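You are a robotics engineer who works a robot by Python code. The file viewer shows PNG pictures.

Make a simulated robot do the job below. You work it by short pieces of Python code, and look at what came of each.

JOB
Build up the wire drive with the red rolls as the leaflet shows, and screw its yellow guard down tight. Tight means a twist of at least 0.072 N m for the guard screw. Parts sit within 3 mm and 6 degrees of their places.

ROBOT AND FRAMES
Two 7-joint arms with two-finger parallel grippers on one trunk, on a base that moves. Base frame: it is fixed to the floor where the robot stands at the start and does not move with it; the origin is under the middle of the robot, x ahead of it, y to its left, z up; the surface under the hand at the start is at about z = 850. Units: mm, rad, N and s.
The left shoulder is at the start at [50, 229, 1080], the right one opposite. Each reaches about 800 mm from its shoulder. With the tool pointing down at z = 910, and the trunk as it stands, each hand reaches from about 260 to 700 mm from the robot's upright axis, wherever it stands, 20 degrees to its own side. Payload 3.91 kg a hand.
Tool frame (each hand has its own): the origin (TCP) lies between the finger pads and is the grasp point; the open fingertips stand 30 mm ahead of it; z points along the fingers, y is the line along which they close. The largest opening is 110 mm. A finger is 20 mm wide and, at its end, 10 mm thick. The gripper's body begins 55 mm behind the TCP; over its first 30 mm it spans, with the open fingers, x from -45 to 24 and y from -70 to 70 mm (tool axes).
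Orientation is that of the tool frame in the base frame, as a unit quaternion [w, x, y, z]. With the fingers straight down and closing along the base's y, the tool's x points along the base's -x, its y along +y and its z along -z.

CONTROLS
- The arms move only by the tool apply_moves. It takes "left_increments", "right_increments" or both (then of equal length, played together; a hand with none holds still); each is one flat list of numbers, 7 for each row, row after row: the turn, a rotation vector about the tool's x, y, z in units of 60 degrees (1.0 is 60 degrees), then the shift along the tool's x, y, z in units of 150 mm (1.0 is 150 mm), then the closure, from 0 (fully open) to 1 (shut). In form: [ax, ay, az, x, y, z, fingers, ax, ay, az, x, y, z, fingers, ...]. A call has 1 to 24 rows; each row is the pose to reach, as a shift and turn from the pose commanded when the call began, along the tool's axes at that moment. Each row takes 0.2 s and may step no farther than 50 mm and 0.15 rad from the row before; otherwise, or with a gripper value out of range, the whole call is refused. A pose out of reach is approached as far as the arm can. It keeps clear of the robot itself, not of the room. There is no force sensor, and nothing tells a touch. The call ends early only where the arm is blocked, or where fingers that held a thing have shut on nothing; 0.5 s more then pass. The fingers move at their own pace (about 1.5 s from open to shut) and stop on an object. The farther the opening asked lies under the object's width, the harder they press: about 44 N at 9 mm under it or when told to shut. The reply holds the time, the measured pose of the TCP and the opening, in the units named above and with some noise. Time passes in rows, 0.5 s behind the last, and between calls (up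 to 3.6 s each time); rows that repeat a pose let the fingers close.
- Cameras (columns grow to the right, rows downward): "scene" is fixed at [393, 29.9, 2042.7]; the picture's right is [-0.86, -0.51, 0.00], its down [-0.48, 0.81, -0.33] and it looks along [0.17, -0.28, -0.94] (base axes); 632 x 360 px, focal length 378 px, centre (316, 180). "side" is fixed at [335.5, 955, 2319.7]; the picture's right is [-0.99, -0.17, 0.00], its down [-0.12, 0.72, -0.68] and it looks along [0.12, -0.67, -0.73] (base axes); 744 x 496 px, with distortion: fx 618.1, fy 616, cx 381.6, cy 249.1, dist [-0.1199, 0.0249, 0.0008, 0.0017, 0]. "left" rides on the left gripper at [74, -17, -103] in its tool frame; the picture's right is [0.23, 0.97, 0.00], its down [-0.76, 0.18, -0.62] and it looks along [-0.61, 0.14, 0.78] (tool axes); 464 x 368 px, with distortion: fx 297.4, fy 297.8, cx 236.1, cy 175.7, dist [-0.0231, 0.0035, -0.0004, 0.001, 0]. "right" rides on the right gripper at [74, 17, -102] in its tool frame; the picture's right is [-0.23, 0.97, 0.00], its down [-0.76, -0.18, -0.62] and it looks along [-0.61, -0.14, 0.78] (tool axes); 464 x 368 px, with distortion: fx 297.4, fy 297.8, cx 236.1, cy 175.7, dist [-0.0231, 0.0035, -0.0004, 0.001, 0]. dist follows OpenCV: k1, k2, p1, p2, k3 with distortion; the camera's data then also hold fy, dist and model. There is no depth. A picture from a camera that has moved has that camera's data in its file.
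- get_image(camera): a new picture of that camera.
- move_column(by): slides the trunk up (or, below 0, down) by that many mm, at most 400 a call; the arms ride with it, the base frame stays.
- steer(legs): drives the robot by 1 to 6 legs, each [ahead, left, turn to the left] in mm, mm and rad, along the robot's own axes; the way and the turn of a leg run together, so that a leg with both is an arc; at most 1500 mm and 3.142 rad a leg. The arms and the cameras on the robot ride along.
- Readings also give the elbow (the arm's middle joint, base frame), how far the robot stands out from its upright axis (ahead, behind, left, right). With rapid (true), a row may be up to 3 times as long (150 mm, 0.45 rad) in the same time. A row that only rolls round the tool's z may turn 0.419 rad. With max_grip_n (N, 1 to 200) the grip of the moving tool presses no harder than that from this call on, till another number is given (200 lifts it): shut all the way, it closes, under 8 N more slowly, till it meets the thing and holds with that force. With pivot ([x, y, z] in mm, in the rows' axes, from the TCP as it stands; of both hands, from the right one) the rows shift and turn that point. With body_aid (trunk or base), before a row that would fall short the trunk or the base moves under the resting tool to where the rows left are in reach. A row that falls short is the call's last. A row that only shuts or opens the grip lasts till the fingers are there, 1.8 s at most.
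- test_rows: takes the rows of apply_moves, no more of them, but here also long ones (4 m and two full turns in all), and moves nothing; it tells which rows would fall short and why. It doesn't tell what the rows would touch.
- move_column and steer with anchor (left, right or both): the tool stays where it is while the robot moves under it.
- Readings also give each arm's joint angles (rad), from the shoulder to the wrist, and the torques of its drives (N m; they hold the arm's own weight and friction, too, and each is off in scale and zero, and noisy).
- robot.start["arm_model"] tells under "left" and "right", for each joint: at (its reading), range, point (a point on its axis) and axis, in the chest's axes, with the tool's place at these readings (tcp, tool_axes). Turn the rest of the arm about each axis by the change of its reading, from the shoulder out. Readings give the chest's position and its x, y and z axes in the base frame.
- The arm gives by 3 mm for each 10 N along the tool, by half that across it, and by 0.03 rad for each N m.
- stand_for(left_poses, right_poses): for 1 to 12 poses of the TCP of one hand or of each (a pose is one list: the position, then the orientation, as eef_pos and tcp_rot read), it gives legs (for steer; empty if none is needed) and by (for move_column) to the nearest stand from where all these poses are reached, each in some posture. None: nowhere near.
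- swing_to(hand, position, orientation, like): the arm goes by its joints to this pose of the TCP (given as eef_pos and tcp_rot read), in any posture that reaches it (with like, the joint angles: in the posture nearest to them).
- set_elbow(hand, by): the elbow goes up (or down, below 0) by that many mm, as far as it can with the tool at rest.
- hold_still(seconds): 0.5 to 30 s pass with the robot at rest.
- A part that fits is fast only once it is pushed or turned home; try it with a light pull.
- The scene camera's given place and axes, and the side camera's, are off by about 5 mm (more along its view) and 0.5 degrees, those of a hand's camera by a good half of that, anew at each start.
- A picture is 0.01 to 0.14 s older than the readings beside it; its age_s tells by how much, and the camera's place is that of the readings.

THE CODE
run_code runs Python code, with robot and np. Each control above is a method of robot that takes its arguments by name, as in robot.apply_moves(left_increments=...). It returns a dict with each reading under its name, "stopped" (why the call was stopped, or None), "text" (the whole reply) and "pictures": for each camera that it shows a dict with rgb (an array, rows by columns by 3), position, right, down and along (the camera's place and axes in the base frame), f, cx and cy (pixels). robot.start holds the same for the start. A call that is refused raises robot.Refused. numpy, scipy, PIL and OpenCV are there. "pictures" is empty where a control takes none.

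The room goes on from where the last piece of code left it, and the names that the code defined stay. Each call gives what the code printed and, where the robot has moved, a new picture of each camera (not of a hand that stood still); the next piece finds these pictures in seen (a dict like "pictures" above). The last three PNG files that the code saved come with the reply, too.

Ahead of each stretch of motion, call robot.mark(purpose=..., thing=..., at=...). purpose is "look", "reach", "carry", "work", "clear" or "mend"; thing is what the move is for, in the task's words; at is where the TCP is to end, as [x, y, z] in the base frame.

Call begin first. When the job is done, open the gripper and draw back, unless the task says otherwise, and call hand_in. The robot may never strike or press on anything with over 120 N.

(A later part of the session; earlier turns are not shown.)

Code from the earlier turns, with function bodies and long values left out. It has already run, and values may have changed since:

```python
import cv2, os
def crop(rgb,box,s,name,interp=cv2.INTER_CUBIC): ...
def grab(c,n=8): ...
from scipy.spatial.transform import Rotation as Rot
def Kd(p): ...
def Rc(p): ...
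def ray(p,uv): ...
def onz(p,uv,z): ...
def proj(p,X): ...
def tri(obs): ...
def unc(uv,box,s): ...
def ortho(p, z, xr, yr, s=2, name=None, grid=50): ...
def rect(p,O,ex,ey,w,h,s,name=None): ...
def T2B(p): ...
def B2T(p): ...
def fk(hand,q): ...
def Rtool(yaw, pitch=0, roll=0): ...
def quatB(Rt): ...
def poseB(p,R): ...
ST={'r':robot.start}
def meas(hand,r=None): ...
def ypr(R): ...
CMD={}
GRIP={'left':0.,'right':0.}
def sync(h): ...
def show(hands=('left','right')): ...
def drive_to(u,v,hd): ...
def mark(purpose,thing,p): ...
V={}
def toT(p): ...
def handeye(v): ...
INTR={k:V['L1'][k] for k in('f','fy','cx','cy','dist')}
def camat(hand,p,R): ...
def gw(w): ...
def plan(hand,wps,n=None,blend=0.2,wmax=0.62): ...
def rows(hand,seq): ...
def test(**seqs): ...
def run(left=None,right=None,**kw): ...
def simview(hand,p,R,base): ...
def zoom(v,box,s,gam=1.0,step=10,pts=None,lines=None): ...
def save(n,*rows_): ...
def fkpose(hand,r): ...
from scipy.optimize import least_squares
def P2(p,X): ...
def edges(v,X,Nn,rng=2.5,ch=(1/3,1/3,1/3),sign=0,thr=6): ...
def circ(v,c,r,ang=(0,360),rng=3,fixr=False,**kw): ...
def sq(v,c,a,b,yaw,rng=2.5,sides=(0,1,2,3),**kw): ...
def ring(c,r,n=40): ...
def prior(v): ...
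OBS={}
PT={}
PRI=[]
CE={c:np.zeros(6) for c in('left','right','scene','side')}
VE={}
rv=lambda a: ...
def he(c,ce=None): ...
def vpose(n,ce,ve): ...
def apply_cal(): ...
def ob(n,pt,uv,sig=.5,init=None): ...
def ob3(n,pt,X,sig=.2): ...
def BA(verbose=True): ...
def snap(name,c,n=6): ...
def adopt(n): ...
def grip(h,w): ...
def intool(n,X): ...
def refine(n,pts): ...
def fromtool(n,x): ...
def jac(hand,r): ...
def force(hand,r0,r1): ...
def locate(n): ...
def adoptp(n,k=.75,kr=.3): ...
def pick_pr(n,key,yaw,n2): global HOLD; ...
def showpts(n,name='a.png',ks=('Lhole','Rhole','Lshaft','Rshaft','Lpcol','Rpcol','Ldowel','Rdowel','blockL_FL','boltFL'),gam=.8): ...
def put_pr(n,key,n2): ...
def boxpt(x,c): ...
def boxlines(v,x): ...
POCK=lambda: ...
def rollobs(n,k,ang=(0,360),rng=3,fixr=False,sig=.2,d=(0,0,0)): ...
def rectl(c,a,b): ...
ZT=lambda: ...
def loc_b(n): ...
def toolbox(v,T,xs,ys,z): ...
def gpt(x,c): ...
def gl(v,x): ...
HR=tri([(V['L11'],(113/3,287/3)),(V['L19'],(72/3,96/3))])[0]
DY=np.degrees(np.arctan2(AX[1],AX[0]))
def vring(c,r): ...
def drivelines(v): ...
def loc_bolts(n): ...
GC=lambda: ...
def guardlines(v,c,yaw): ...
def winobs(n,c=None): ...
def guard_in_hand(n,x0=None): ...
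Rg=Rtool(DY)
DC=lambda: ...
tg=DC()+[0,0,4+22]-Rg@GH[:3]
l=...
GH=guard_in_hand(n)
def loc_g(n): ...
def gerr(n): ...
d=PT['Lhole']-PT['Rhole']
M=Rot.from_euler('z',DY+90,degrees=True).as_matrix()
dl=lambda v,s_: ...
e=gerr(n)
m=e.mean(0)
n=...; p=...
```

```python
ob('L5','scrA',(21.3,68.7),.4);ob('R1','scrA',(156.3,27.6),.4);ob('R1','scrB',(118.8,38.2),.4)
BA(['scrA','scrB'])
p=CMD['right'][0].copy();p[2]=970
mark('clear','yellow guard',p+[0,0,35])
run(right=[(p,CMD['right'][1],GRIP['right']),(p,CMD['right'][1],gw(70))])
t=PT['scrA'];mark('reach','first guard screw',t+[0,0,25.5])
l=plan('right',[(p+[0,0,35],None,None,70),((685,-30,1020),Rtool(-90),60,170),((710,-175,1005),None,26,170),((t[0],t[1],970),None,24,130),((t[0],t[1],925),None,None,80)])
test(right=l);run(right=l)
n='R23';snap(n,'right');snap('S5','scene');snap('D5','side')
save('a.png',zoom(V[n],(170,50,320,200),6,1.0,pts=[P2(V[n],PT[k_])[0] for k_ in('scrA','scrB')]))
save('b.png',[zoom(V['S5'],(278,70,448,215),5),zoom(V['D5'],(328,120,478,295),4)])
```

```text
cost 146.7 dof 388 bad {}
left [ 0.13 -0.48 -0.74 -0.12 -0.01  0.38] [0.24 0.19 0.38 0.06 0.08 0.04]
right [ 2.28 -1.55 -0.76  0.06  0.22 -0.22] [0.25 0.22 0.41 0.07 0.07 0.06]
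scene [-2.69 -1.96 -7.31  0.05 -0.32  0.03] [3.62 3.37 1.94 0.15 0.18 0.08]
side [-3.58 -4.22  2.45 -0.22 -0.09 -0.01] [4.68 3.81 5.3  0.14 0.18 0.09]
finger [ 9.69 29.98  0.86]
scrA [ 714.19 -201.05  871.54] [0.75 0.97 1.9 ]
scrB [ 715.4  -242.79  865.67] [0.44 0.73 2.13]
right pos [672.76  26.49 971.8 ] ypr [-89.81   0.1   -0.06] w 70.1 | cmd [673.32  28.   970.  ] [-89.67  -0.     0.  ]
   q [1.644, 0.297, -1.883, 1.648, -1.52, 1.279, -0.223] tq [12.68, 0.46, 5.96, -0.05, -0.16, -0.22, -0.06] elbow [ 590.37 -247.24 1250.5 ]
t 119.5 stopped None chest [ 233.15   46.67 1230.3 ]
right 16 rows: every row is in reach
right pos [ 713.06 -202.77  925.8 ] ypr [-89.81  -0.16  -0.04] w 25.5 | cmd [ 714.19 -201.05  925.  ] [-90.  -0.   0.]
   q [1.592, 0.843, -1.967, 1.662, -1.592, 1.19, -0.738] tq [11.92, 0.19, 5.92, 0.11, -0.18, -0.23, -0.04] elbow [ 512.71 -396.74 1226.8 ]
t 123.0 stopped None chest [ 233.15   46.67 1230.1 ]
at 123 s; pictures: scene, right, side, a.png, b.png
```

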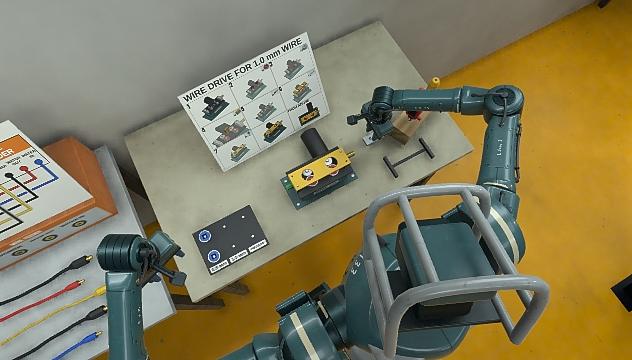

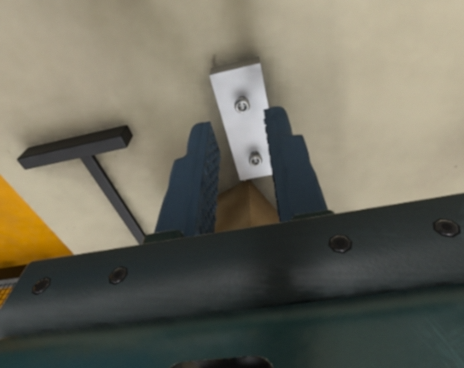

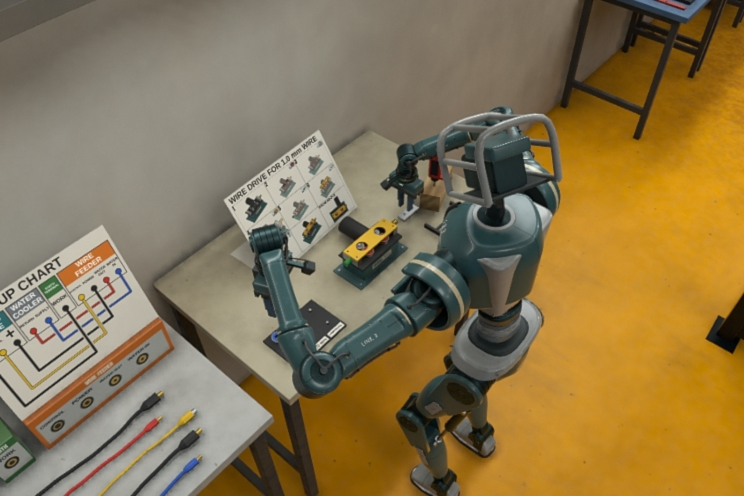

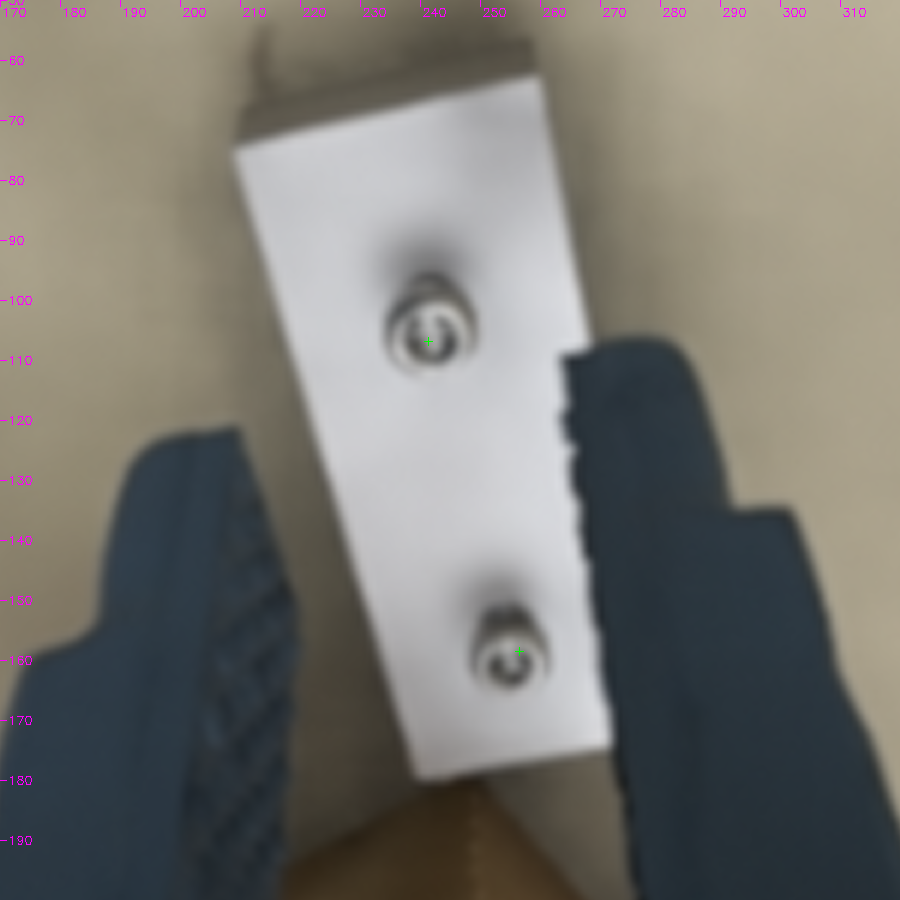

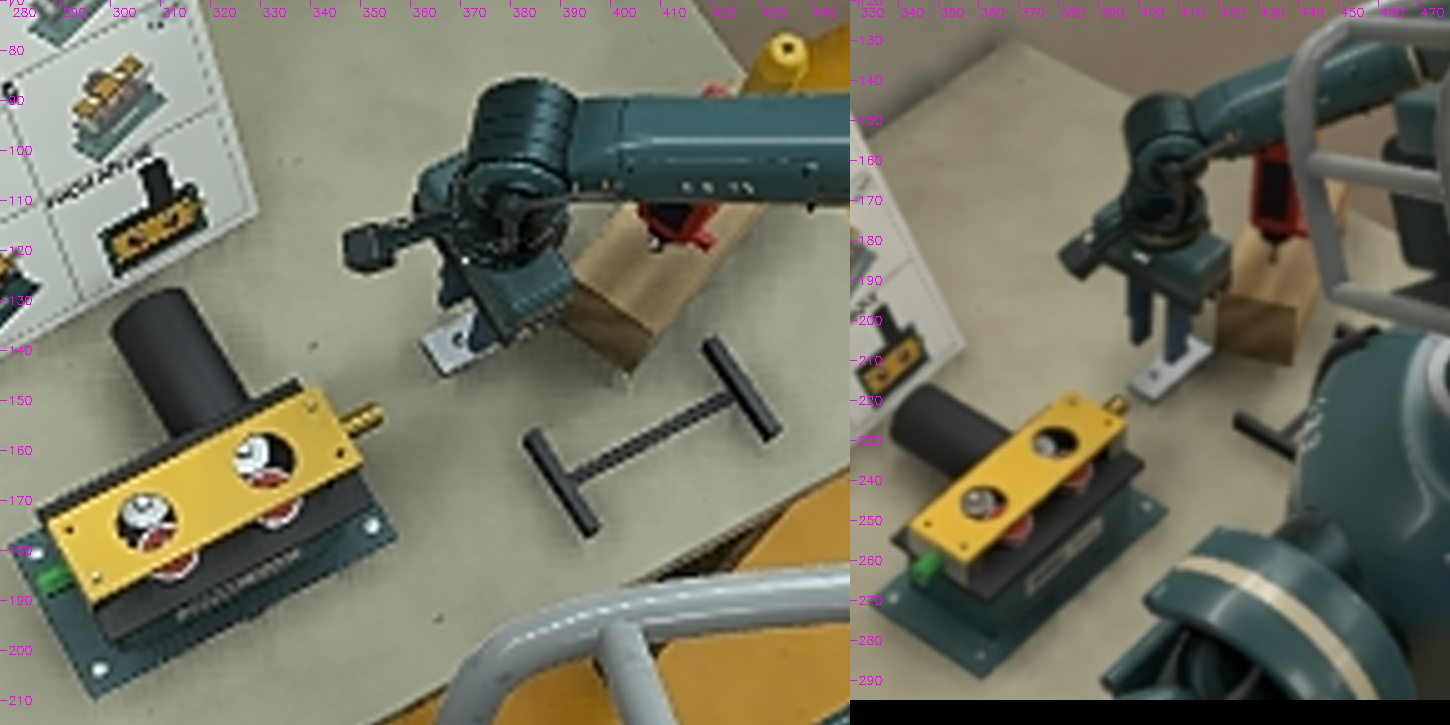

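```python
n='R23'
for m,d in {n:dict(hFL=(208.7,74.7),hBL=(260,62.7),hFR=(239.3,180.4)),'R1':dict(hFL=unc((371,15),(80,0),4),hBL=unc((412,145),(80,0),4),hFR=unc((67,103),(80,0),4)),'L5':dict(hFL=(140/3,162/3),hBL=(153/3,255/3)),'L6':dict(hFL=(50/3,230/3),hBL=(72/3,333/3)),'L15':dict(hBL=(45/3,207/3))}.items():
    for k_,uv in d.items(): ob(m,k_,uv,.5)
ob(n,'scrA',(241.7,106.6),.3);ob(n,'scrB',(255,160.9),.3)
for m in('R3','R4'): OBS.pop((m,'scrB'),None)
PRI.append(lambda p:np.r_[p['scrA'][2]-p['scrB'][2],p['hFL'][2]-p['hBL'][2],p['hFL'][2]-p['hFR'][2]]/.1)
BA(['scrA','scrB','hFL','hBL','hFR']);print(V[n]['T'][0],VE[n])
sl=lambda v,c,zs=((0,4.25),(-5,4.25),(0,2.2)):[P2(v,ring(c+[0,0,z],r)) for z,r in zs]
h=PT['hFL'][2]-PT['scrA'][2]
save('a.png',[zoom(V[n],(226,88,258,120),16,1,lines=sl(V[n],PT['scrA'],((0,4.25),(-5,4.25),(h,2.5)))),zoom(V['L5'],(8,52,40,84),16,1,lines=sl(V['L5'],PT['scrA'],((0,4.25),(-5,4.25),(h,2.5))))],[zoom(V[n],(226,88,258,120),16,1),zoom(V['R17'],(432,0,464,32),16,1)])
```

```text
cost 153.2 dof 404 bad {}
left [ 0.14 -0.5  -0.75 -0.12 -0.01  0.38] [0.24 0.19 0.38 0.06 0.08 0.04]
right [ 2.28 -1.5  -0.78  0.04  0.21 -0.21] [0.24 0.22 0.41 0.07 0.07 0.06]
scene [-2.58 -1.95 -7.25  0.05 -0.33  0.04] [3.62 3.38 1.94 0.15 0.18 0.08]
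side [-3.5  -4.17  2.56 -0.23 -0.1  -0.  ] [4.68 3.82 5.3  0.14 0.18 0.09]
finger [ 9.69 29.97  0.86]
hBL [ 729.1  -181.93  861.77] [0.42 0.49 0.91]
hFL [ 699.6  -181.88  861.77] [0.37 0.48 0.91]
hFR [ 699.75 -261.36  861.78] [0.44 0.82 0.91]
scrA [ 714.47 -201.48  870.37] [0.37 0.58 1.07]
scrB [ 714.68 -241.02  870.37] [0.4  0.8  1.07]
[ 713.02 -202.95  925.47] [ 0.16  0.15  0.02  0.   -0.    0.01]
at 123 s; pictures: a.png
```

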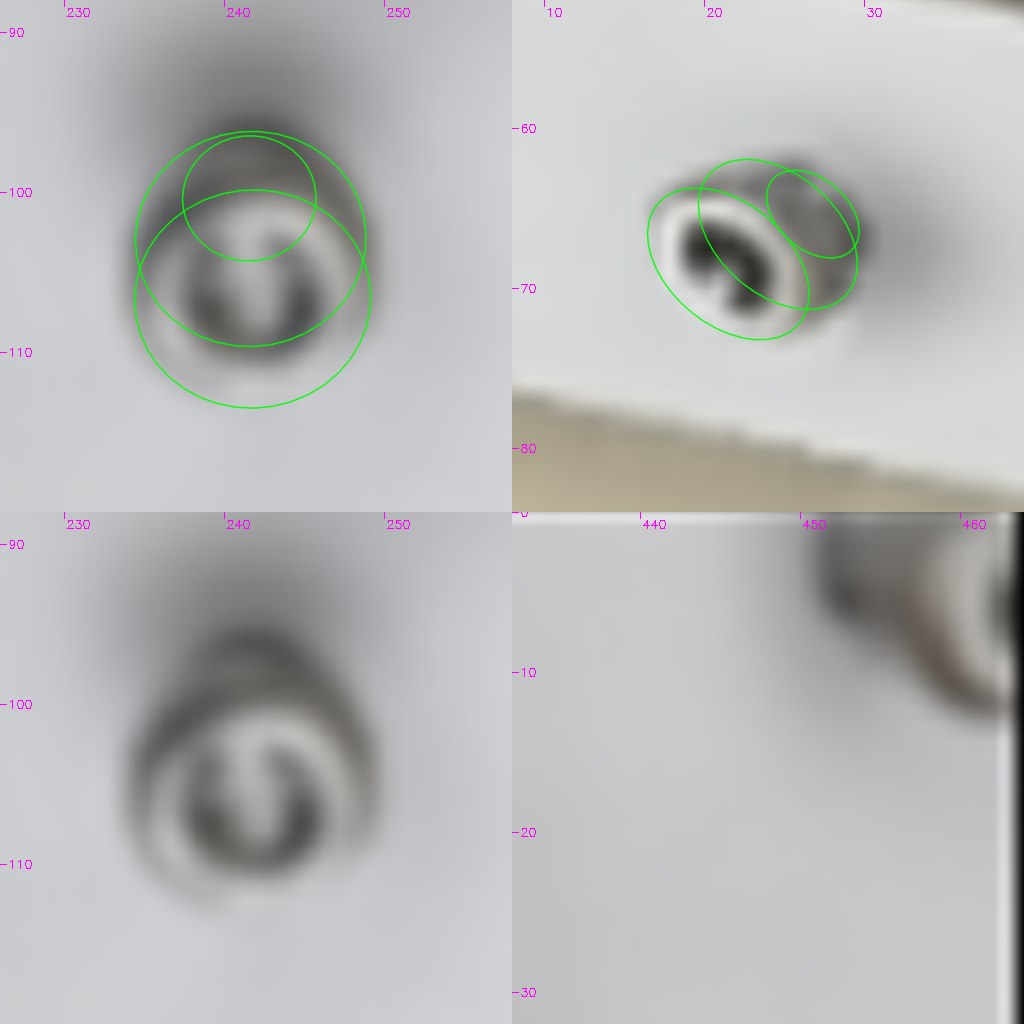

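```python
adoptp('R23',.8);Rg=Rtool(-90);tg=PT['scrA']+[0,0,24.5]
run(right=plan('right',[(tg+[0,0,17],Rg,19,50),(tg,None,None,40)]))
n='R24';snap(n,'right',16)
save('a.png',[zoom(V[n],(180,65,300,215),5,.8,pts=[P2(V[n],PT[k_])[0] for k_ in('scrA','scrB','hFL','hBL','hFR')]),zoom(V[n],(222,112,258,152),18,.8,pts=[P2(V[n],fromtool(n,(0,0,24.5)))[0]])])
print(V[n]['T'][0])
```

```text
right pos [ 716.38 -200.33  895.5 ] ypr [-90.07   0.16   0.04] w 19.2 | cmd [ 714.47 -201.48  894.87] [-90.  -0.   0.]
   q [1.543, 0.803, -2.0, 1.607, -1.609, 1.122, -0.737] tq [11.93, 0.27, 5.94, 0.04, -0.17, -0.22, -0.06] elbow [ 521.69 -387.57 1216.1 ]
t 124.5 stopped None chest [ 233.15   46.67 1230.6 ]
[ 715.44 -201.24  895.42]
at 125 s; pictures: scene, right, side, a.png
```

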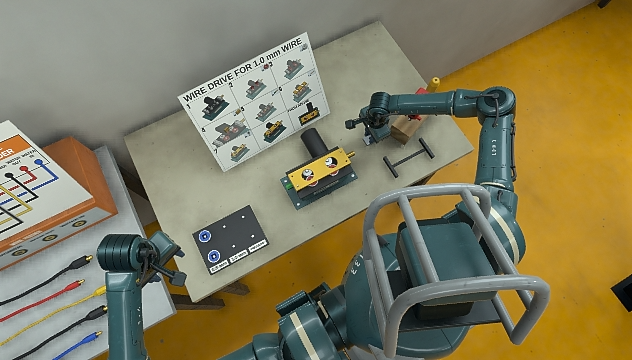

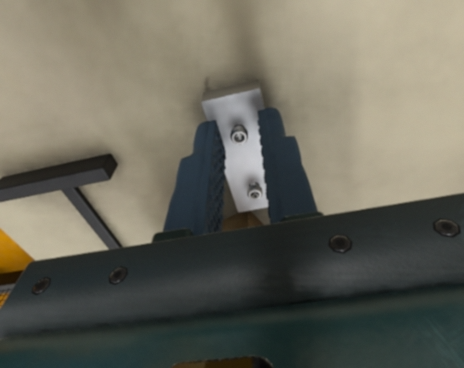

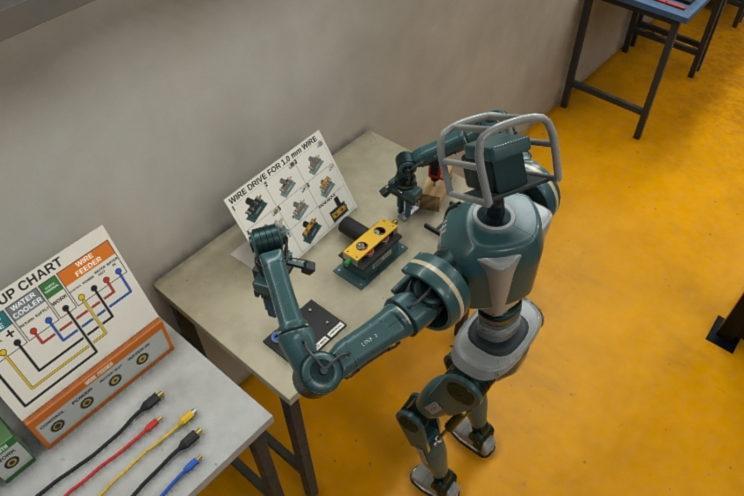

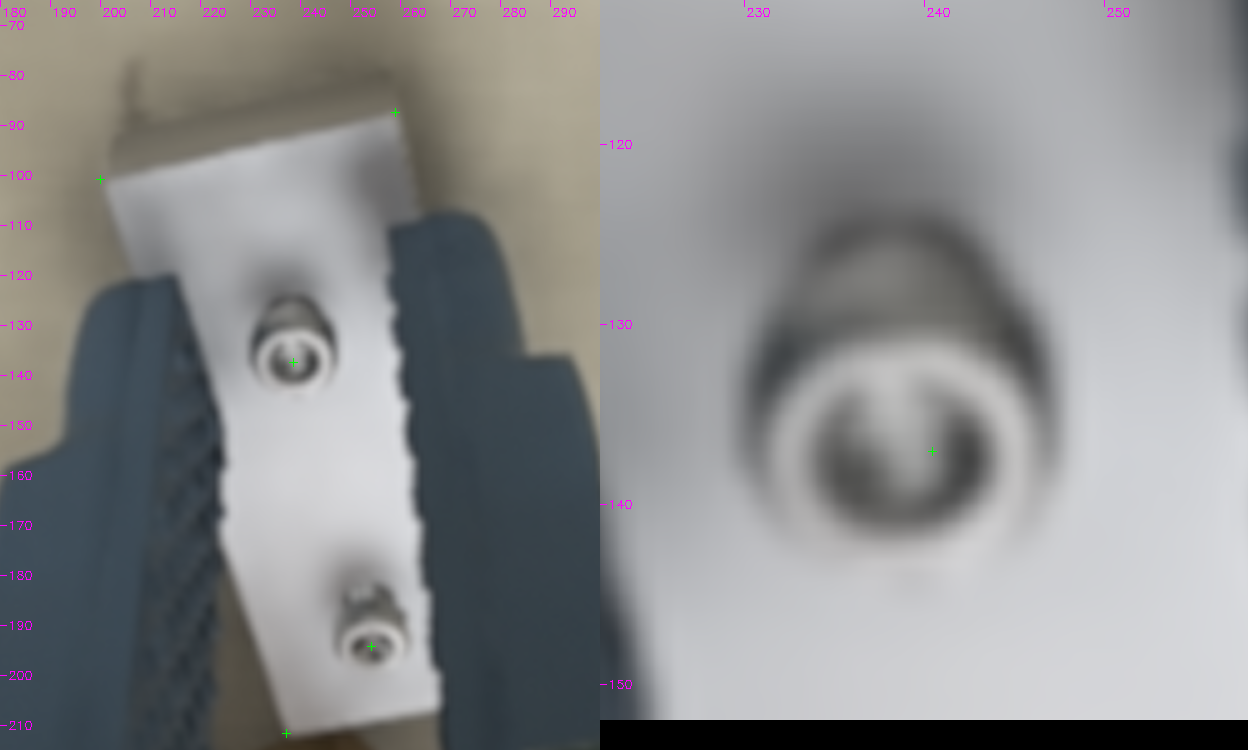

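```python
n='R24'
for k_,uv in dict(hFL=(200.3,101.2),hBL=(259.3,87.6),hFR=(237.8,212.5)).items(): ob(n,k_,uv,.6)
ob(n,'scrA',(238.8,137.5),.25);ob(n,'scrB',(254.2,194.6),.3);BA(['scrA','scrB','hFL']);e=intool(n,PT['scrA']);print(e)
p,Rg=CMD['right'];p=p+Rg@np.array([.7*e[0],.7*e[1],e[2]-24.3])
run(right=[(p,Rg,GRIP['right']),(p,Rg,1.)],max_grip_n=20)
n='R25';snap(n,'right',16)
save('a.png',[zoom(V[n],(180,65,300,215),5,.8,pts=[P2(V[n],PT[k_])[0] for k_ in('scrB','hFL','hBL','hFR')]),zoom(V[n],(222,112,258,152),18,.7,pts=[P2(V[n],fromtool(n,(0,0,24.5)))[0]])])
```

```text
cost 154.9 dof 414 bad {}
left [ 0.14 -0.49 -0.75 -0.12 -0.    0.39] [0.23 0.19 0.38 0.05 0.08 0.04]
right [ 2.27 -1.5  -0.77  0.04  0.21 -0.21] [0.24 0.22 0.41 0.07 0.07 0.06]
scene [-2.55 -1.98 -7.24  0.05 -0.33  0.04] [3.62 3.38 1.94 0.15 0.18 0.08]
side [-3.49 -4.18  2.58 -0.23 -0.1  -0.01] [4.68 3.82 5.3  0.14 0.18 0.09]
finger [ 9.69 29.97  0.86]
hFL [ 699.63 -181.92  861.79] [0.3  0.41 0.79]
scrA [ 714.5  -201.47  870.4 ] [0.29 0.5  0.88]
scrB [ 714.61 -241.09  870.4 ] [0.31 0.7  0.88]
[-0.3  -0.91 24.86]
right pos [ 714.48 -200.07  895.2 ] ypr [-89.97  -0.     0.  ] w 7.9 | cmd [ 713.83 -201.69  894.31] [-90.  -0.   0.]
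   q [1.543, 0.805, -2.0, 1.611, -1.611, 1.122, -0.733] tq [12.0, 0.67, 5.89, 0.21, -0.1, -0.21, -0.07] elbow [ 517.73 -389.34 1217.8 ]
t 125.8 stopped None chest [ 233.15   46.67 1230.6 ]
at 126 s; pictures: scene, right, side, a.png
```

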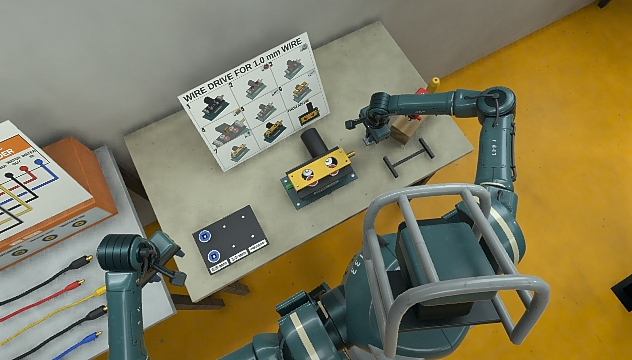

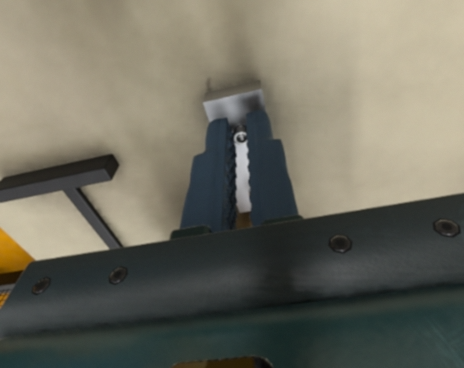

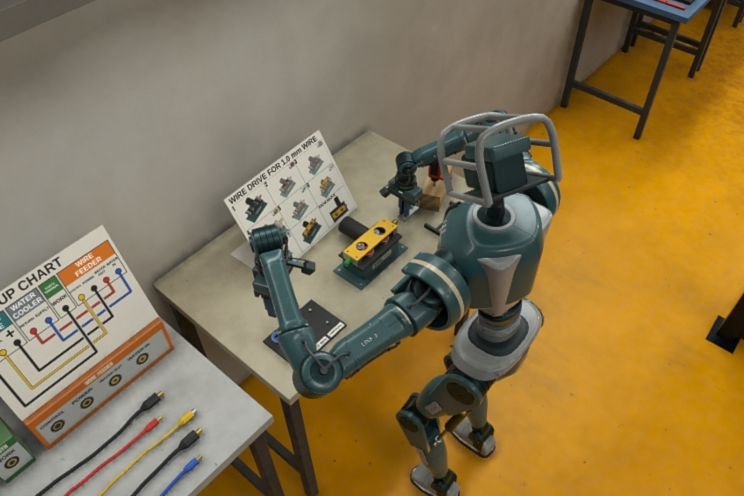

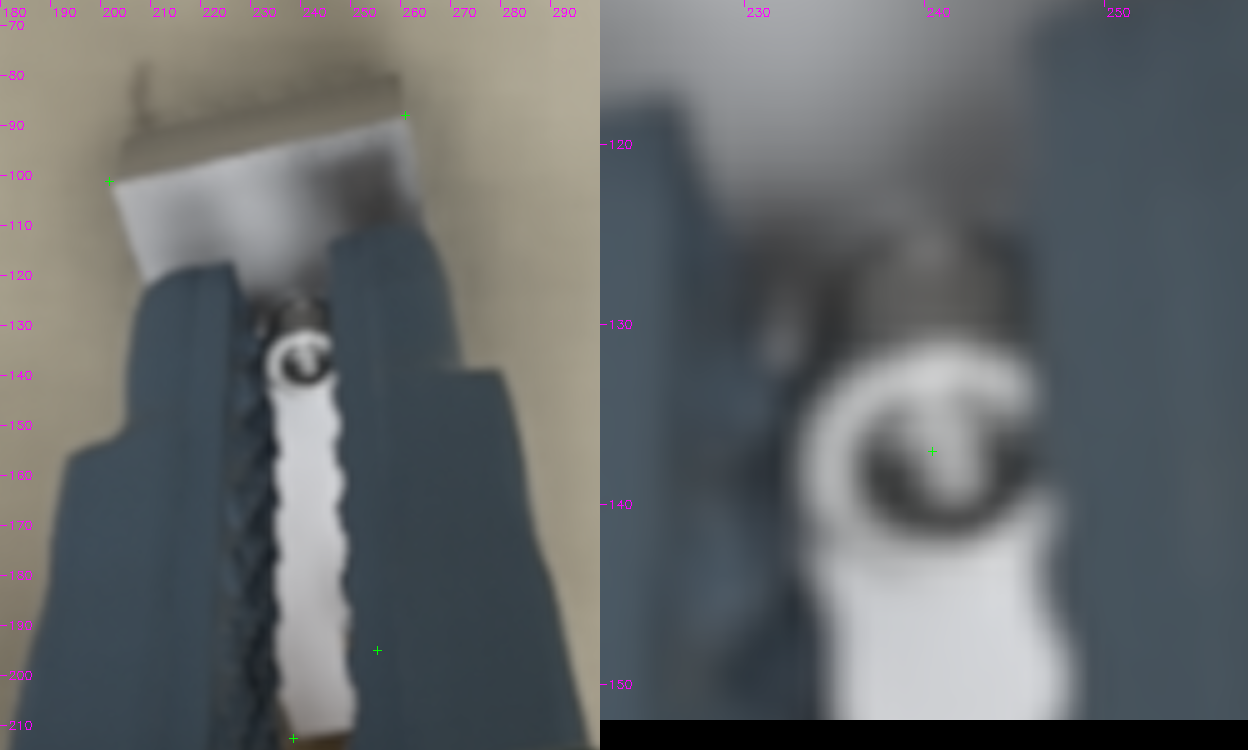

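```python
n='R25'
for k_,uv in dict(hFL=(202.2,101.8),hBL=(261.2,88.3)).items(): ob(n,k_,uv,.6)
locate(n);adoptp(n);SH=intool(n,onz(V[n],(241,137.8),PT['scrA'][2]));print(SH)
p=CMD['right'][0];ZG=PT['Lhole'][2]+4.2
t=np.r_[PT['Lhole'][:2],ZG]
mark('carry','first guard screw',t+[0,0,37])
l=plan('right',[(p+[0,0,20],None,None,35),(p+[0,5,70],None,None,110),((705,-130,1040),Rtool(-50),None,170),(t+[0,-6,95],Rtool(55),None,170),(t+[0,0,60],None,None,70)],wmax=.72)
test(right=l)
```

```text
R25 at [ 714.59 -200.82  894.9 ] [-89.96  -0.02  -0.02] cost 0.3 corr [-0.11  0.21 -0.04]
[-0.48  0.19 24.5 ]
right 28 rows: every row is in reach
at 126 s; pictures: scene, side
```

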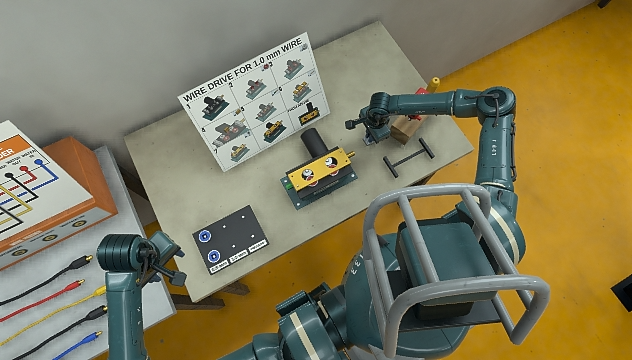

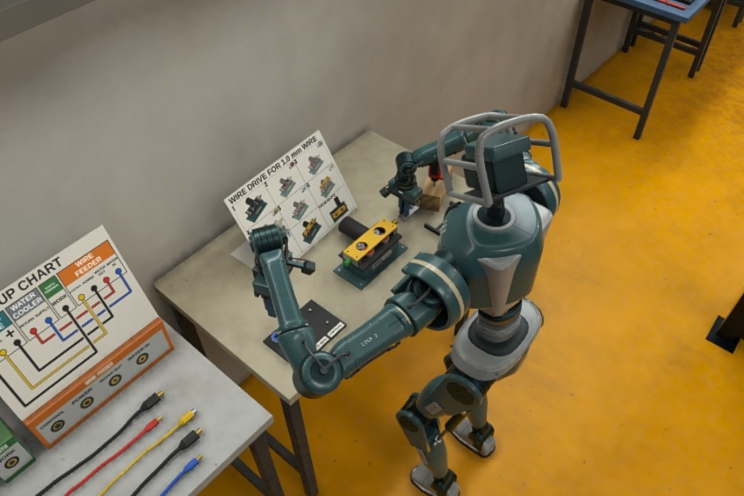

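```python
run(right=plan('right',[(p+[0,0,24],None,None,35)]))
n='R26';snap(n,'right',16)
assert 7<ST['r']['right_width']<9
l=plan('right',[(p+[0,6,75],Rtool(-80),None,130),((705,-135,1040),Rtool(-42),None,170),(t+[0,-6,95],Rtool(45),None,170),(t+[0,0,60],Rtool(55),None,70)],wmax=.72);print(len(l))
run(right=l)
n='R27';snap(n,'right',16)
save('a.png',[zoom(V[m],(205,85,275,155),10,.7) for m in('R26','R27')])
GD=lambda:DC()+[0,0,4.2]
save('b.png',zoom(V[n],(60,0,420,240),3.5,.8,lines=guardlines(V[n],GD(),DY+90),pts=[P2(V[n],x)[0] for x in(t,PT['Ldowel'])]))
print(ST['r']['text'])
```

```text
right pos [ 715.16 -200.83  919.2 ] ypr [-89.97  -0.     0.  ] w 7.9 | cmd [ 714.4  -201.04  918.75] [-89.99  -0.01  -0.  ]
   q [1.585, 0.826, -1.981, 1.646, -1.592, 1.171, -0.731] tq [11.99, 0.76, 6.01, 0.16, -0.07, -0.12, -0.12] elbow [ 514.59 -390.51 1224.  ]
t 127.3 stopped None chest [ 233.15   46.67 1230.6 ]
22
right pos [ 692.6   103.74 1008.4 ] ypr [54.83 -0.02 -0.11] w 7.9 | cmd [ 691.25  102.61 1007.81] [55. -0.  0.]
   q [1.63, 0.072, -1.754, 1.382, -1.48, 1.407, -2.784] tq [13.33, 1.0, 6.14, -0.46, -0.16, -0.22, -0.06] elbow [ 599.84 -179.17 1243.6 ]
t 132.0 stopped None chest [ 233.2    46.59 1229.8 ]
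clock: 132.0
left_eef_pos: [722.6, 118.2, 1190.6]
left_tcp_rot: [0.0, 0.085, 0.996, -0.002]
left_width: 60.9
left_joint angles: [1.871, 1.491, -1.372, 1.962, -1.342, 2.012, -2.267]
left_joint torques: [4.49, -1.9, 5.81, -0.53, 0.24, -0.03, 0.01]
left_elbow: [571.3, 338.5, 1247.4]
right_eef_pos: [648.5, -264.4, 1008.4]
right_tcp_rot: [0.0, -0.209, 0.978, -0.001]
right_width: 7.9
right_joint angles: [1.63, 0.072, -1.754, 1.382, -1.48, 1.407, -2.784]
right_joint torques: [13.33, 1.0, 6.14, -0.46, -0.16, -0.22, -0.06]
right_elbow: [424.3, -460.3, 1243.6]
right joints allow a turn about the tool's z of: [6.109, -0.175]
trunk travel left (down, up): [-451.0, 52.0]
robot x, y, heading: [224.8, -81.2, -0.519]
stands out: [519.0, 295.0, 596.0, 295.0]
chest position: [224.3, -79.0, 1229.8]
chest axes: [[0.8682, -0.4962, -0.0001], [0.4962, 0.8682, 0.0], [0.0, -0.0001, 1.0]]
at 132 s; pictures: scene, right, side, a.png, b.png
```

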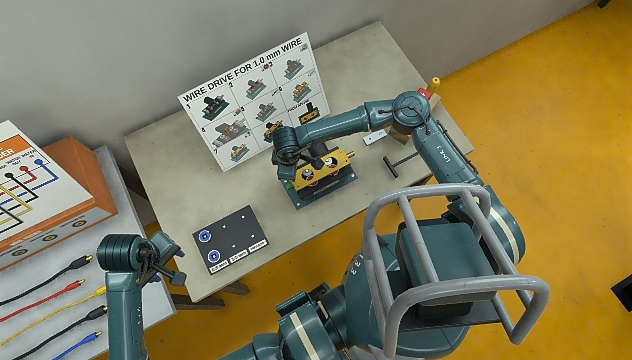

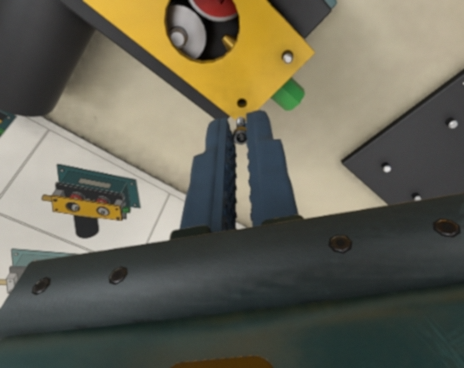

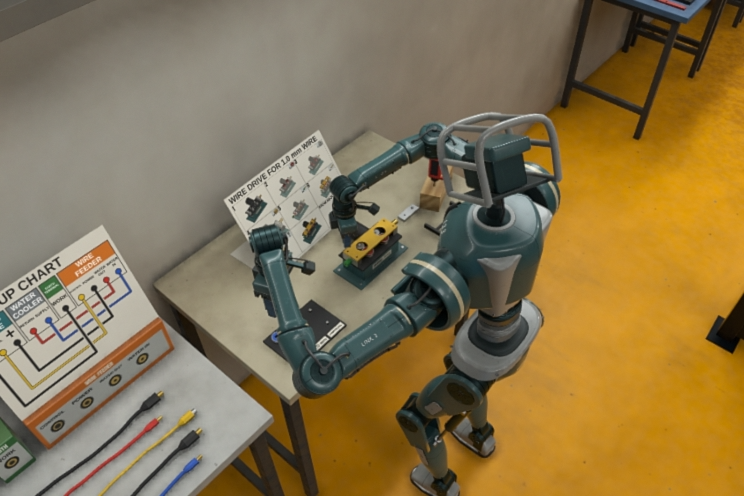

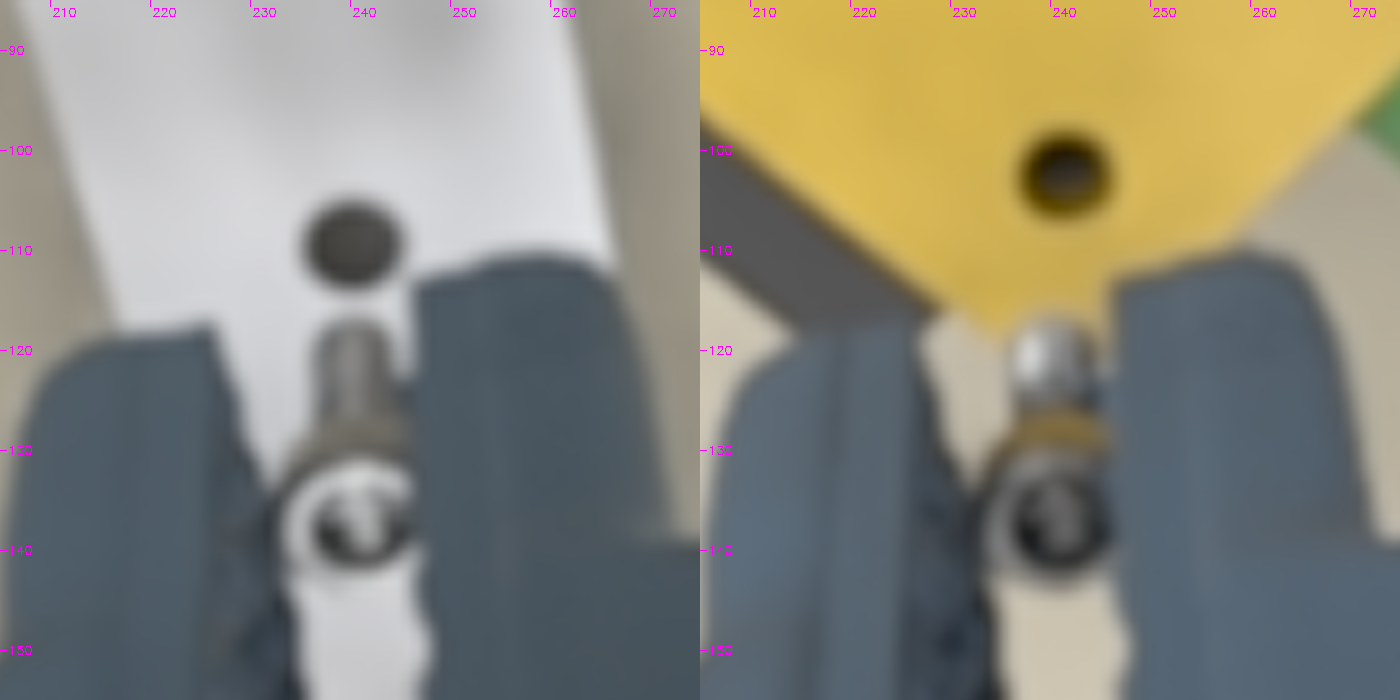

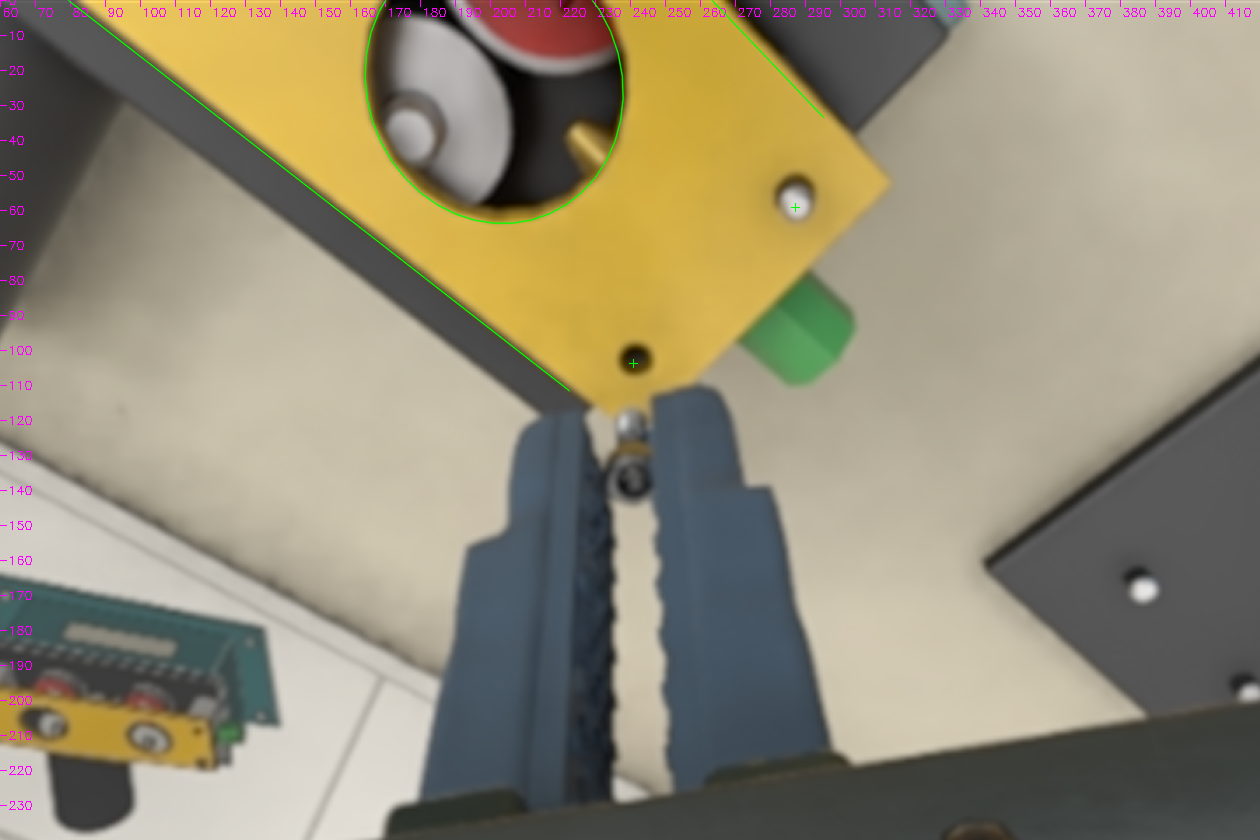

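```python
c0=camat('right',(0,0,0),np.eye(3))
for nm,uv,dx in(('tip',(240.3,116.6),1.8),('head bottom',(240.3,126.2),4.1),('top rim',(240.7,130.7),3.6)):
    o,d=ray(c0,uv);print(nm,o+d*(SH[0]+dx-o[0])/d[0])
n='R27'
def loc_w(n,side=1,ang=(0,360),hole=False):
    k_='wL' if side==1 else 'wR';M=Rot.from_euler('z',DY+90,degrees=True).as_matrix()
    o=circ(V[n],PT.get(k_,GD()+M@[0,42*side,0]),18.7,ang=ang,ch=(1,0,-1),sign=1,rng=3,fixr=True);print(k_,o);ob3(n,k_,o[0],.3)
def blob(v,X,r,ch=(0,0,1),sign=1):
    u=P2(v,X)[0];I=(v['rgb']@np.array(ch,np.float32))*sign;yy,xx=np.mgrid[:I.shape[0],:I.shape[1]]
    for it in range(4):
        m=np.hypot(xx-u[0],yy-u[1])<r;lo,hi=np.percentile(I[m],[15,97]);w=np.clip((I-lo)/(hi-lo),.35,.65)-.35;w=w*m;u=np.array([(w*xx).sum(),(w*yy).sum()])/w.sum()
    return u
o=circ(V[n],t,2.7,ch=(1,0,0),sign=1);print(o);ob3(n,'GhL',o[0],.2)
loc_w(n,1,(-50,170));ob(n,'dowLtop',blob(V[n],PT['Ldowel'],9),.3,PT['Ldowel']);ob(n,'boardBR',(341.7,161.5),.6)
PRI.append(lambda p:np.r_[(p['GhL'][2]-p['Lhole'][2]-4.1)/.2,(p['wL'][2]-p['GhL'][2])/.1,(p['GhL']-p['Lhole'])[:2]/.25,(p['dowLtop']-p['Lhole']-[-36,-.2,8.8])/[.3,.3,.4]])
BA(['GhL','wL','dowLtop','Lhole']);print(intool(n,PT['GhL']),VE[n])
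```

```text
tip [ 1.32  0.45 43.52]
head bottom [ 3.62  0.81 28.82]
top rim [ 3.12  0.86 25.19]
(array([690.56, 102.44, 947.81]), np.float64(2.7253861970509847), np.float64(0.00026122915395498936), np.float64(1.0))
wL (array([672.31,  58.81, 947.81]), 18.7, np.float64(0.11223153675116038), np.float64(0.8918918918918919))
cost 162.0 dof 424 bad {}
left [ 0.1  -0.49 -0.77 -0.12 -0.03  0.38] [0.23 0.18 0.37 0.05 0.08 0.04]
right [ 2.34 -1.47 -0.76  0.03  0.24 -0.23] [0.23 0.22 0.4  0.06 0.07 0.06]
scene [-2.55 -1.74 -7.24  0.06 -0.33  0.04] [3.62 3.37 1.94 0.15 0.18 0.08]
side [-3.55 -3.99  2.48 -0.22 -0.1  -0.01] [4.68 3.81 5.3  0.14 0.18 0.09]
finger [ 9.69 29.97  0.86]
GhL [691.19 102.7  947.71] [0.25 0.25 0.44]
Lhole [691.24 102.6  943.61] [0.16 0.17 0.4 ]
dowLtop [655.29 102.33 952.37] [0.25 0.27 0.55]
wL [672.85  58.97 947.71] [0.29 0.3  0.46]
[ 1.47  1.39 60.17] [ 0.44  0.11  0.33  0.01 -0.01 -0.01]
at 132 s; pictures: none, as the robot has not moved
```

```python
TIP=np.array([-.45,.3,44.])
adoptp('R27',.8);Rg=Rtool(55);tg=PT['GhL']+[0,0,3]-Rg@TIP
run(right=plan('right',[(tg+[0,0,4],Rg,None,25),(tg,None,None,20)]))
def locL(n):
    snap(n,'right',10);ob(n,'dowLtop',blob(V[n],PT['dowLtop'],9),.3);locate(n);loc_w(n,1,(-50,170));locate(n)
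    e=fromtool(n,TIP)-PT['GhL'];print('tip - hole',e);return e
e=locL('R28')
save('a.png',zoom(V['R28'],(150,20,330,160),6,.8,pts=[P2(V['R28'],PT[k_])[0] for k_ in('GhL','dowLtop')]))
```

```text
right pos [690.26 100.84 996.2 ] ypr [54.83  0.09 -0.14] w 7.9 | cmd [691.18 102.16 994.71] [55. -0.  0.]
   q [1.613, 0.075, -1.768, 1.393, -1.497, 1.388, -2.775] tq [13.26, 1.02, 6.07, -0.41, -0.14, -0.18, -0.12] elbow [ 600.79 -178.02 1238.6 ]
t 133.3 stopped None chest [ 233.15   46.67 1229.8 ]
R28 at [690.8  101.89 995.87] [54.83  0.07 -0.14] cost 1.7 corr [0.56 0.46 0.24]
wL (array([673.33,  59.52, 947.71]), 18.7, np.float64(0.10275422690681424), np.float64(0.8108108108108109))
R28 at [690.49 101.48 996.21] [54.8   0.06 -0.14] cost 12.2 corr [0.25 0.04 0.59]
tip - hole [-0.57 -0.7   4.5 ]
at 133 s; pictures: scene, right, side, a.png
```

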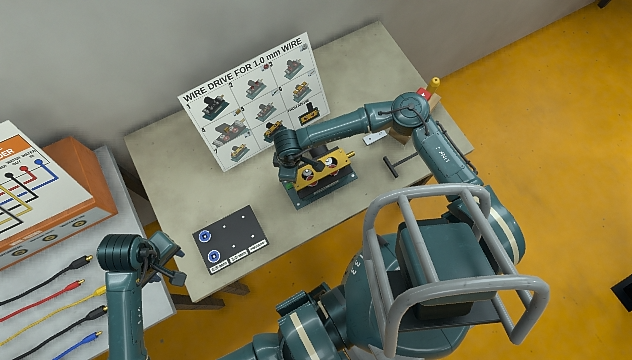

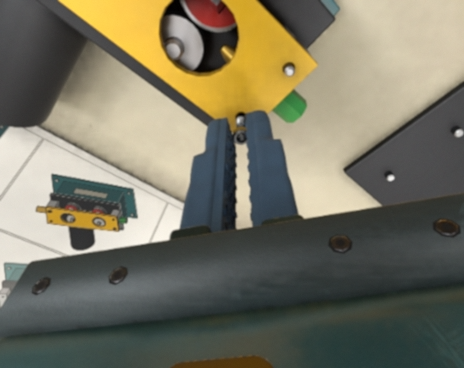

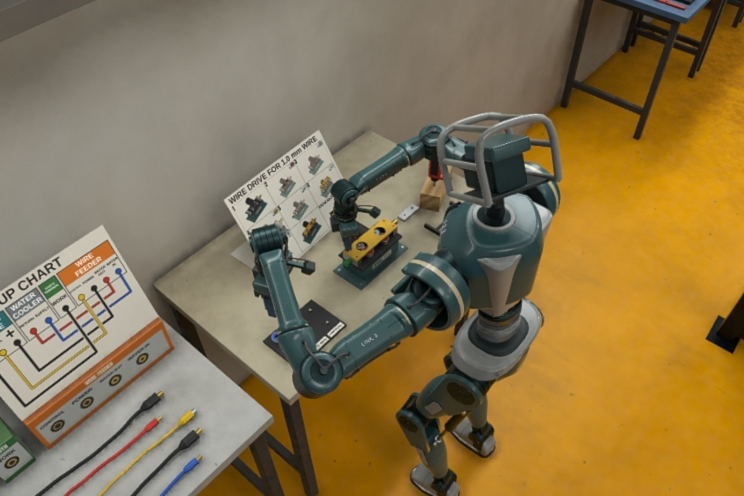

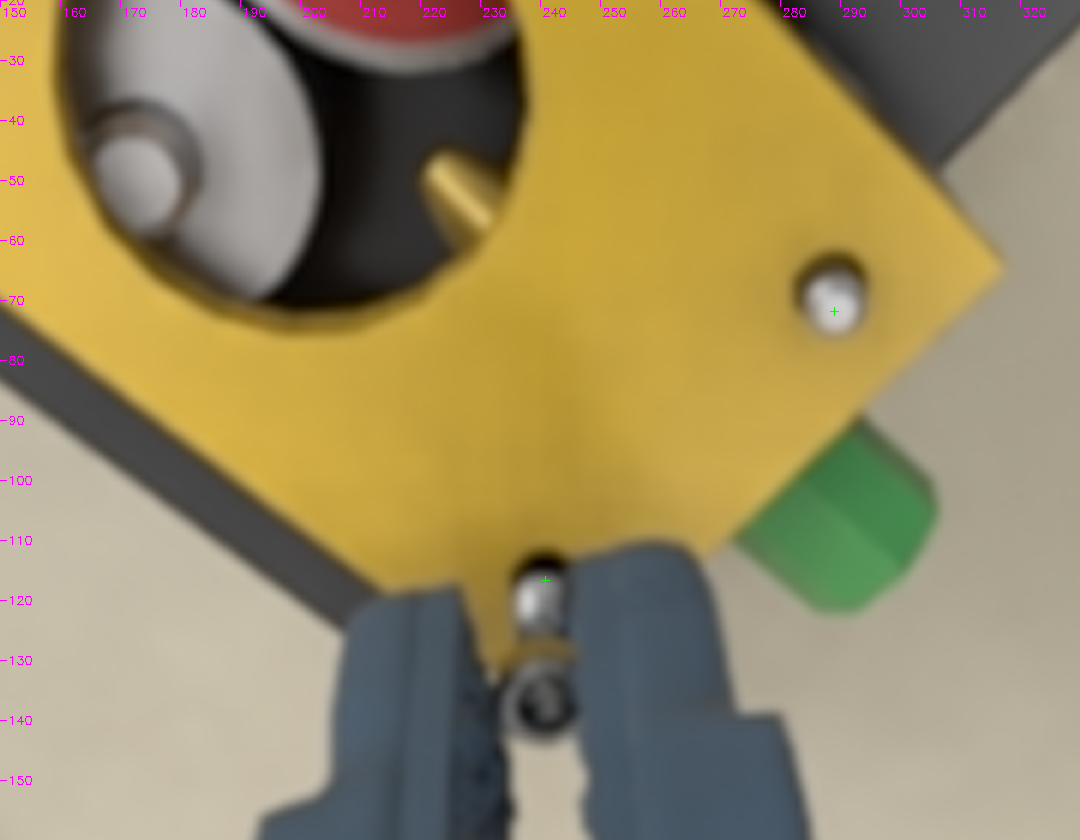

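```python
GM=np.array([*GD()[:2],DY+90,29.,95.,18.75]);GZ=PT['GhL'][2]
def gmodel(gm,o):
    M=rv([0,0,gm[2]]);X=[];N=[]
    for s_ in(1,-1):
        for t_ in np.arange(-92,93,3.): X.append([s_*gm[3],t_,0]);N.append([s_,0,0])
        for t_ in np.arange(-26,27,2.): X.append([t_,s_*gm[4],0]);N.append([0,s_,0])
        for a in np.radians(np.arange(0,360,8)): m=np.array([np.cos(a),np.sin(a),0]);X.append([0,42*s_,0]+gm[5]*m);N.append(-m)
    X=np.array(X,float)@M.T+[gm[0],gm[1],GZ];N=np.array(N,float)@M.T
    X[:,2]-=np.where(((o-X)*N).sum(1)>0,3.8,.2);return X,N
def gedges(n,rng):
    v=V[n];X,N=gmodel(GM,v['position']);rgb=v['rgb'];a=P2(v,X)
    e,ok=edges(v,X,N,rng,ch=(0,1,-1),sign=-1,thr=8)
    bad=((rgb[...,2]-rgb[...,0])>7).astype(np.uint8)
    if v['cam']=='right': cv2.fillPoly(bad,[np.array([[0,262],[464,186],[464,368],[0,368]])],1)
    else: cv2.fillPoly(bad,[np.array([[0,184],[464,258],[464,368],[0,368]])],1)
    bad=cv2.dilate(cv2.erode(bad,np.ones((3,3))),np.ones((13,13)))
    ok&=(a[:,1]<360)&(((X-v['position'])@v['along'])>50);ai=np.clip(a,0,[463,367]).astype(int);ok&=bad[ai[:,1],ai[:,0]]==0
    tt=P2(v,X+.1*np.cross(N,[0,0,1.]))-a;nn=np.stack([-tt[:,1],tt[:,0]],1);nn/=np.linalg.norm(nn,axis=1)[:,None]
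    return X,e,ok,nn
def locG(n,quiet=False):
    for key in [key for key in OBS if key[0]==n]: OBS.pop(key)
    for rng in(3.5,1.5):
        X,e,ok,nn=gedges(n,rng)
        def f(x):
            o,W,_=vpose(n,CE,{n:x});c=dict(INTR,position=o,right=W[0],down=W[1],along=W[2])
            return np.r_[((P2(c,X[ok])-e[ok])*nn[ok]).sum(1)/.6,x/np.array([.6,.6,.6,.05,.05,.05])]
        s=least_squares(f,VE.get(n,np.zeros(6)),loss='soft_l1');VE[n]=s.x;apply_cal()
    if not quiet: print(n,'at',V[n]['T'][0],ypr(V[n]['T'][1]),'n',ok.sum(),'rms px',round(.6*np.sqrt(np.mean(s.fun[:-6]**2)),2),'corr',s.x[:3])
D_={m:gedges(m,2) for m in('R27','R28')}
s=least_squares(lambda g:np.r_[np.concatenate([((P2(V[m],gmodel(g,V[m]['position'])[0])-e_)*nn).sum(1)[ok] for m,(X,e_,ok,nn) in D_.items()])/.5,(g[2]-GM[2])/.1,(g[4]-g[3]-66)/.1],GM,loss='soft_l1');print(GM,s.x);GM=s.x
for m in('R27','R28'): locG(m)
o=circ(V['R27'],PT['GhL'],2.7,ch=(1,0,0),sign=1);HOLE_L=o[0];print(HOLE_L,GM[:2]+(rv([0,0,GM[2]])@[18,85,0])[:2])
print(fromtool('R28',TIP)-HOLE_L)
```

```text
[673.75  17.59   0.33  29.    95.    18.75] [673.49  17.12   0.25  29.18  95.46  19.17]
R27 at [ 692.98  103.01 1007.95] [54.83  0.   -0.11] n 91 rms px 0.43 corr [ 0.36 -0.03  0.39]
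R28 at [690.61 101.77 995.93] [54.83  0.06 -0.15] n 85 rms px 0.45 corr [0.38 0.34 0.3 ]
[691.11 102.57 947.71] [691.12 102.2 ]
[-0.36 -0.29  4.21]
at 133 s; pictures: none, as the robot has not moved
```

```python
p=CMD['right'][0]+[.35,.3,0]
run(right=plan('right',[(p+[0,0,-1.5],None,None,10),(p+[0,0,-10.5],None,None,14)]))
def chk(n,ref,hole):
    snap(n,'right',10);locG(n);print('tip - hole',fromtool(n,TIP)-hole,'cmd - meas',CMD['right'][0]-V[n]['T'][0],'F',force('right',V[ref]['r'],V[n]['r']))
    save('a.png',[zoom(V[m],(205,95,275,160),10,.7) for m in(ref,n)])
chk('R29','R28',HOLE_L)
```

```text
right pos [690.07 101.54 983.4 ] ypr [54.83 -0.02 -0.11] w 7.9 | cmd [691.53 102.46 984.21] [55. -0.  0.]
   q [1.592, 0.072, -1.78, 1.386, -1.513, 1.37, -2.775] tq [13.32, 0.58, 5.99, -0.44, -0.16, -0.21, -0.06] elbow [ 598.39 -180.26 1232.9 ]
t 134.8 stopped None chest [ 233.15   46.67 1229.8 ]
R29 at [690.51 101.58 983.97] [54.86  0.02 -0.11] n 84 rms px 0.48 corr [ 0.37 -0.06  0.47]
tip - hole [-0.51 -0.5  -7.74] cmd - meas [1.02 0.88 0.24] F [ 0.01  0.37 -0.12]
at 135 s; pictures: scene, right, side, a.png
```

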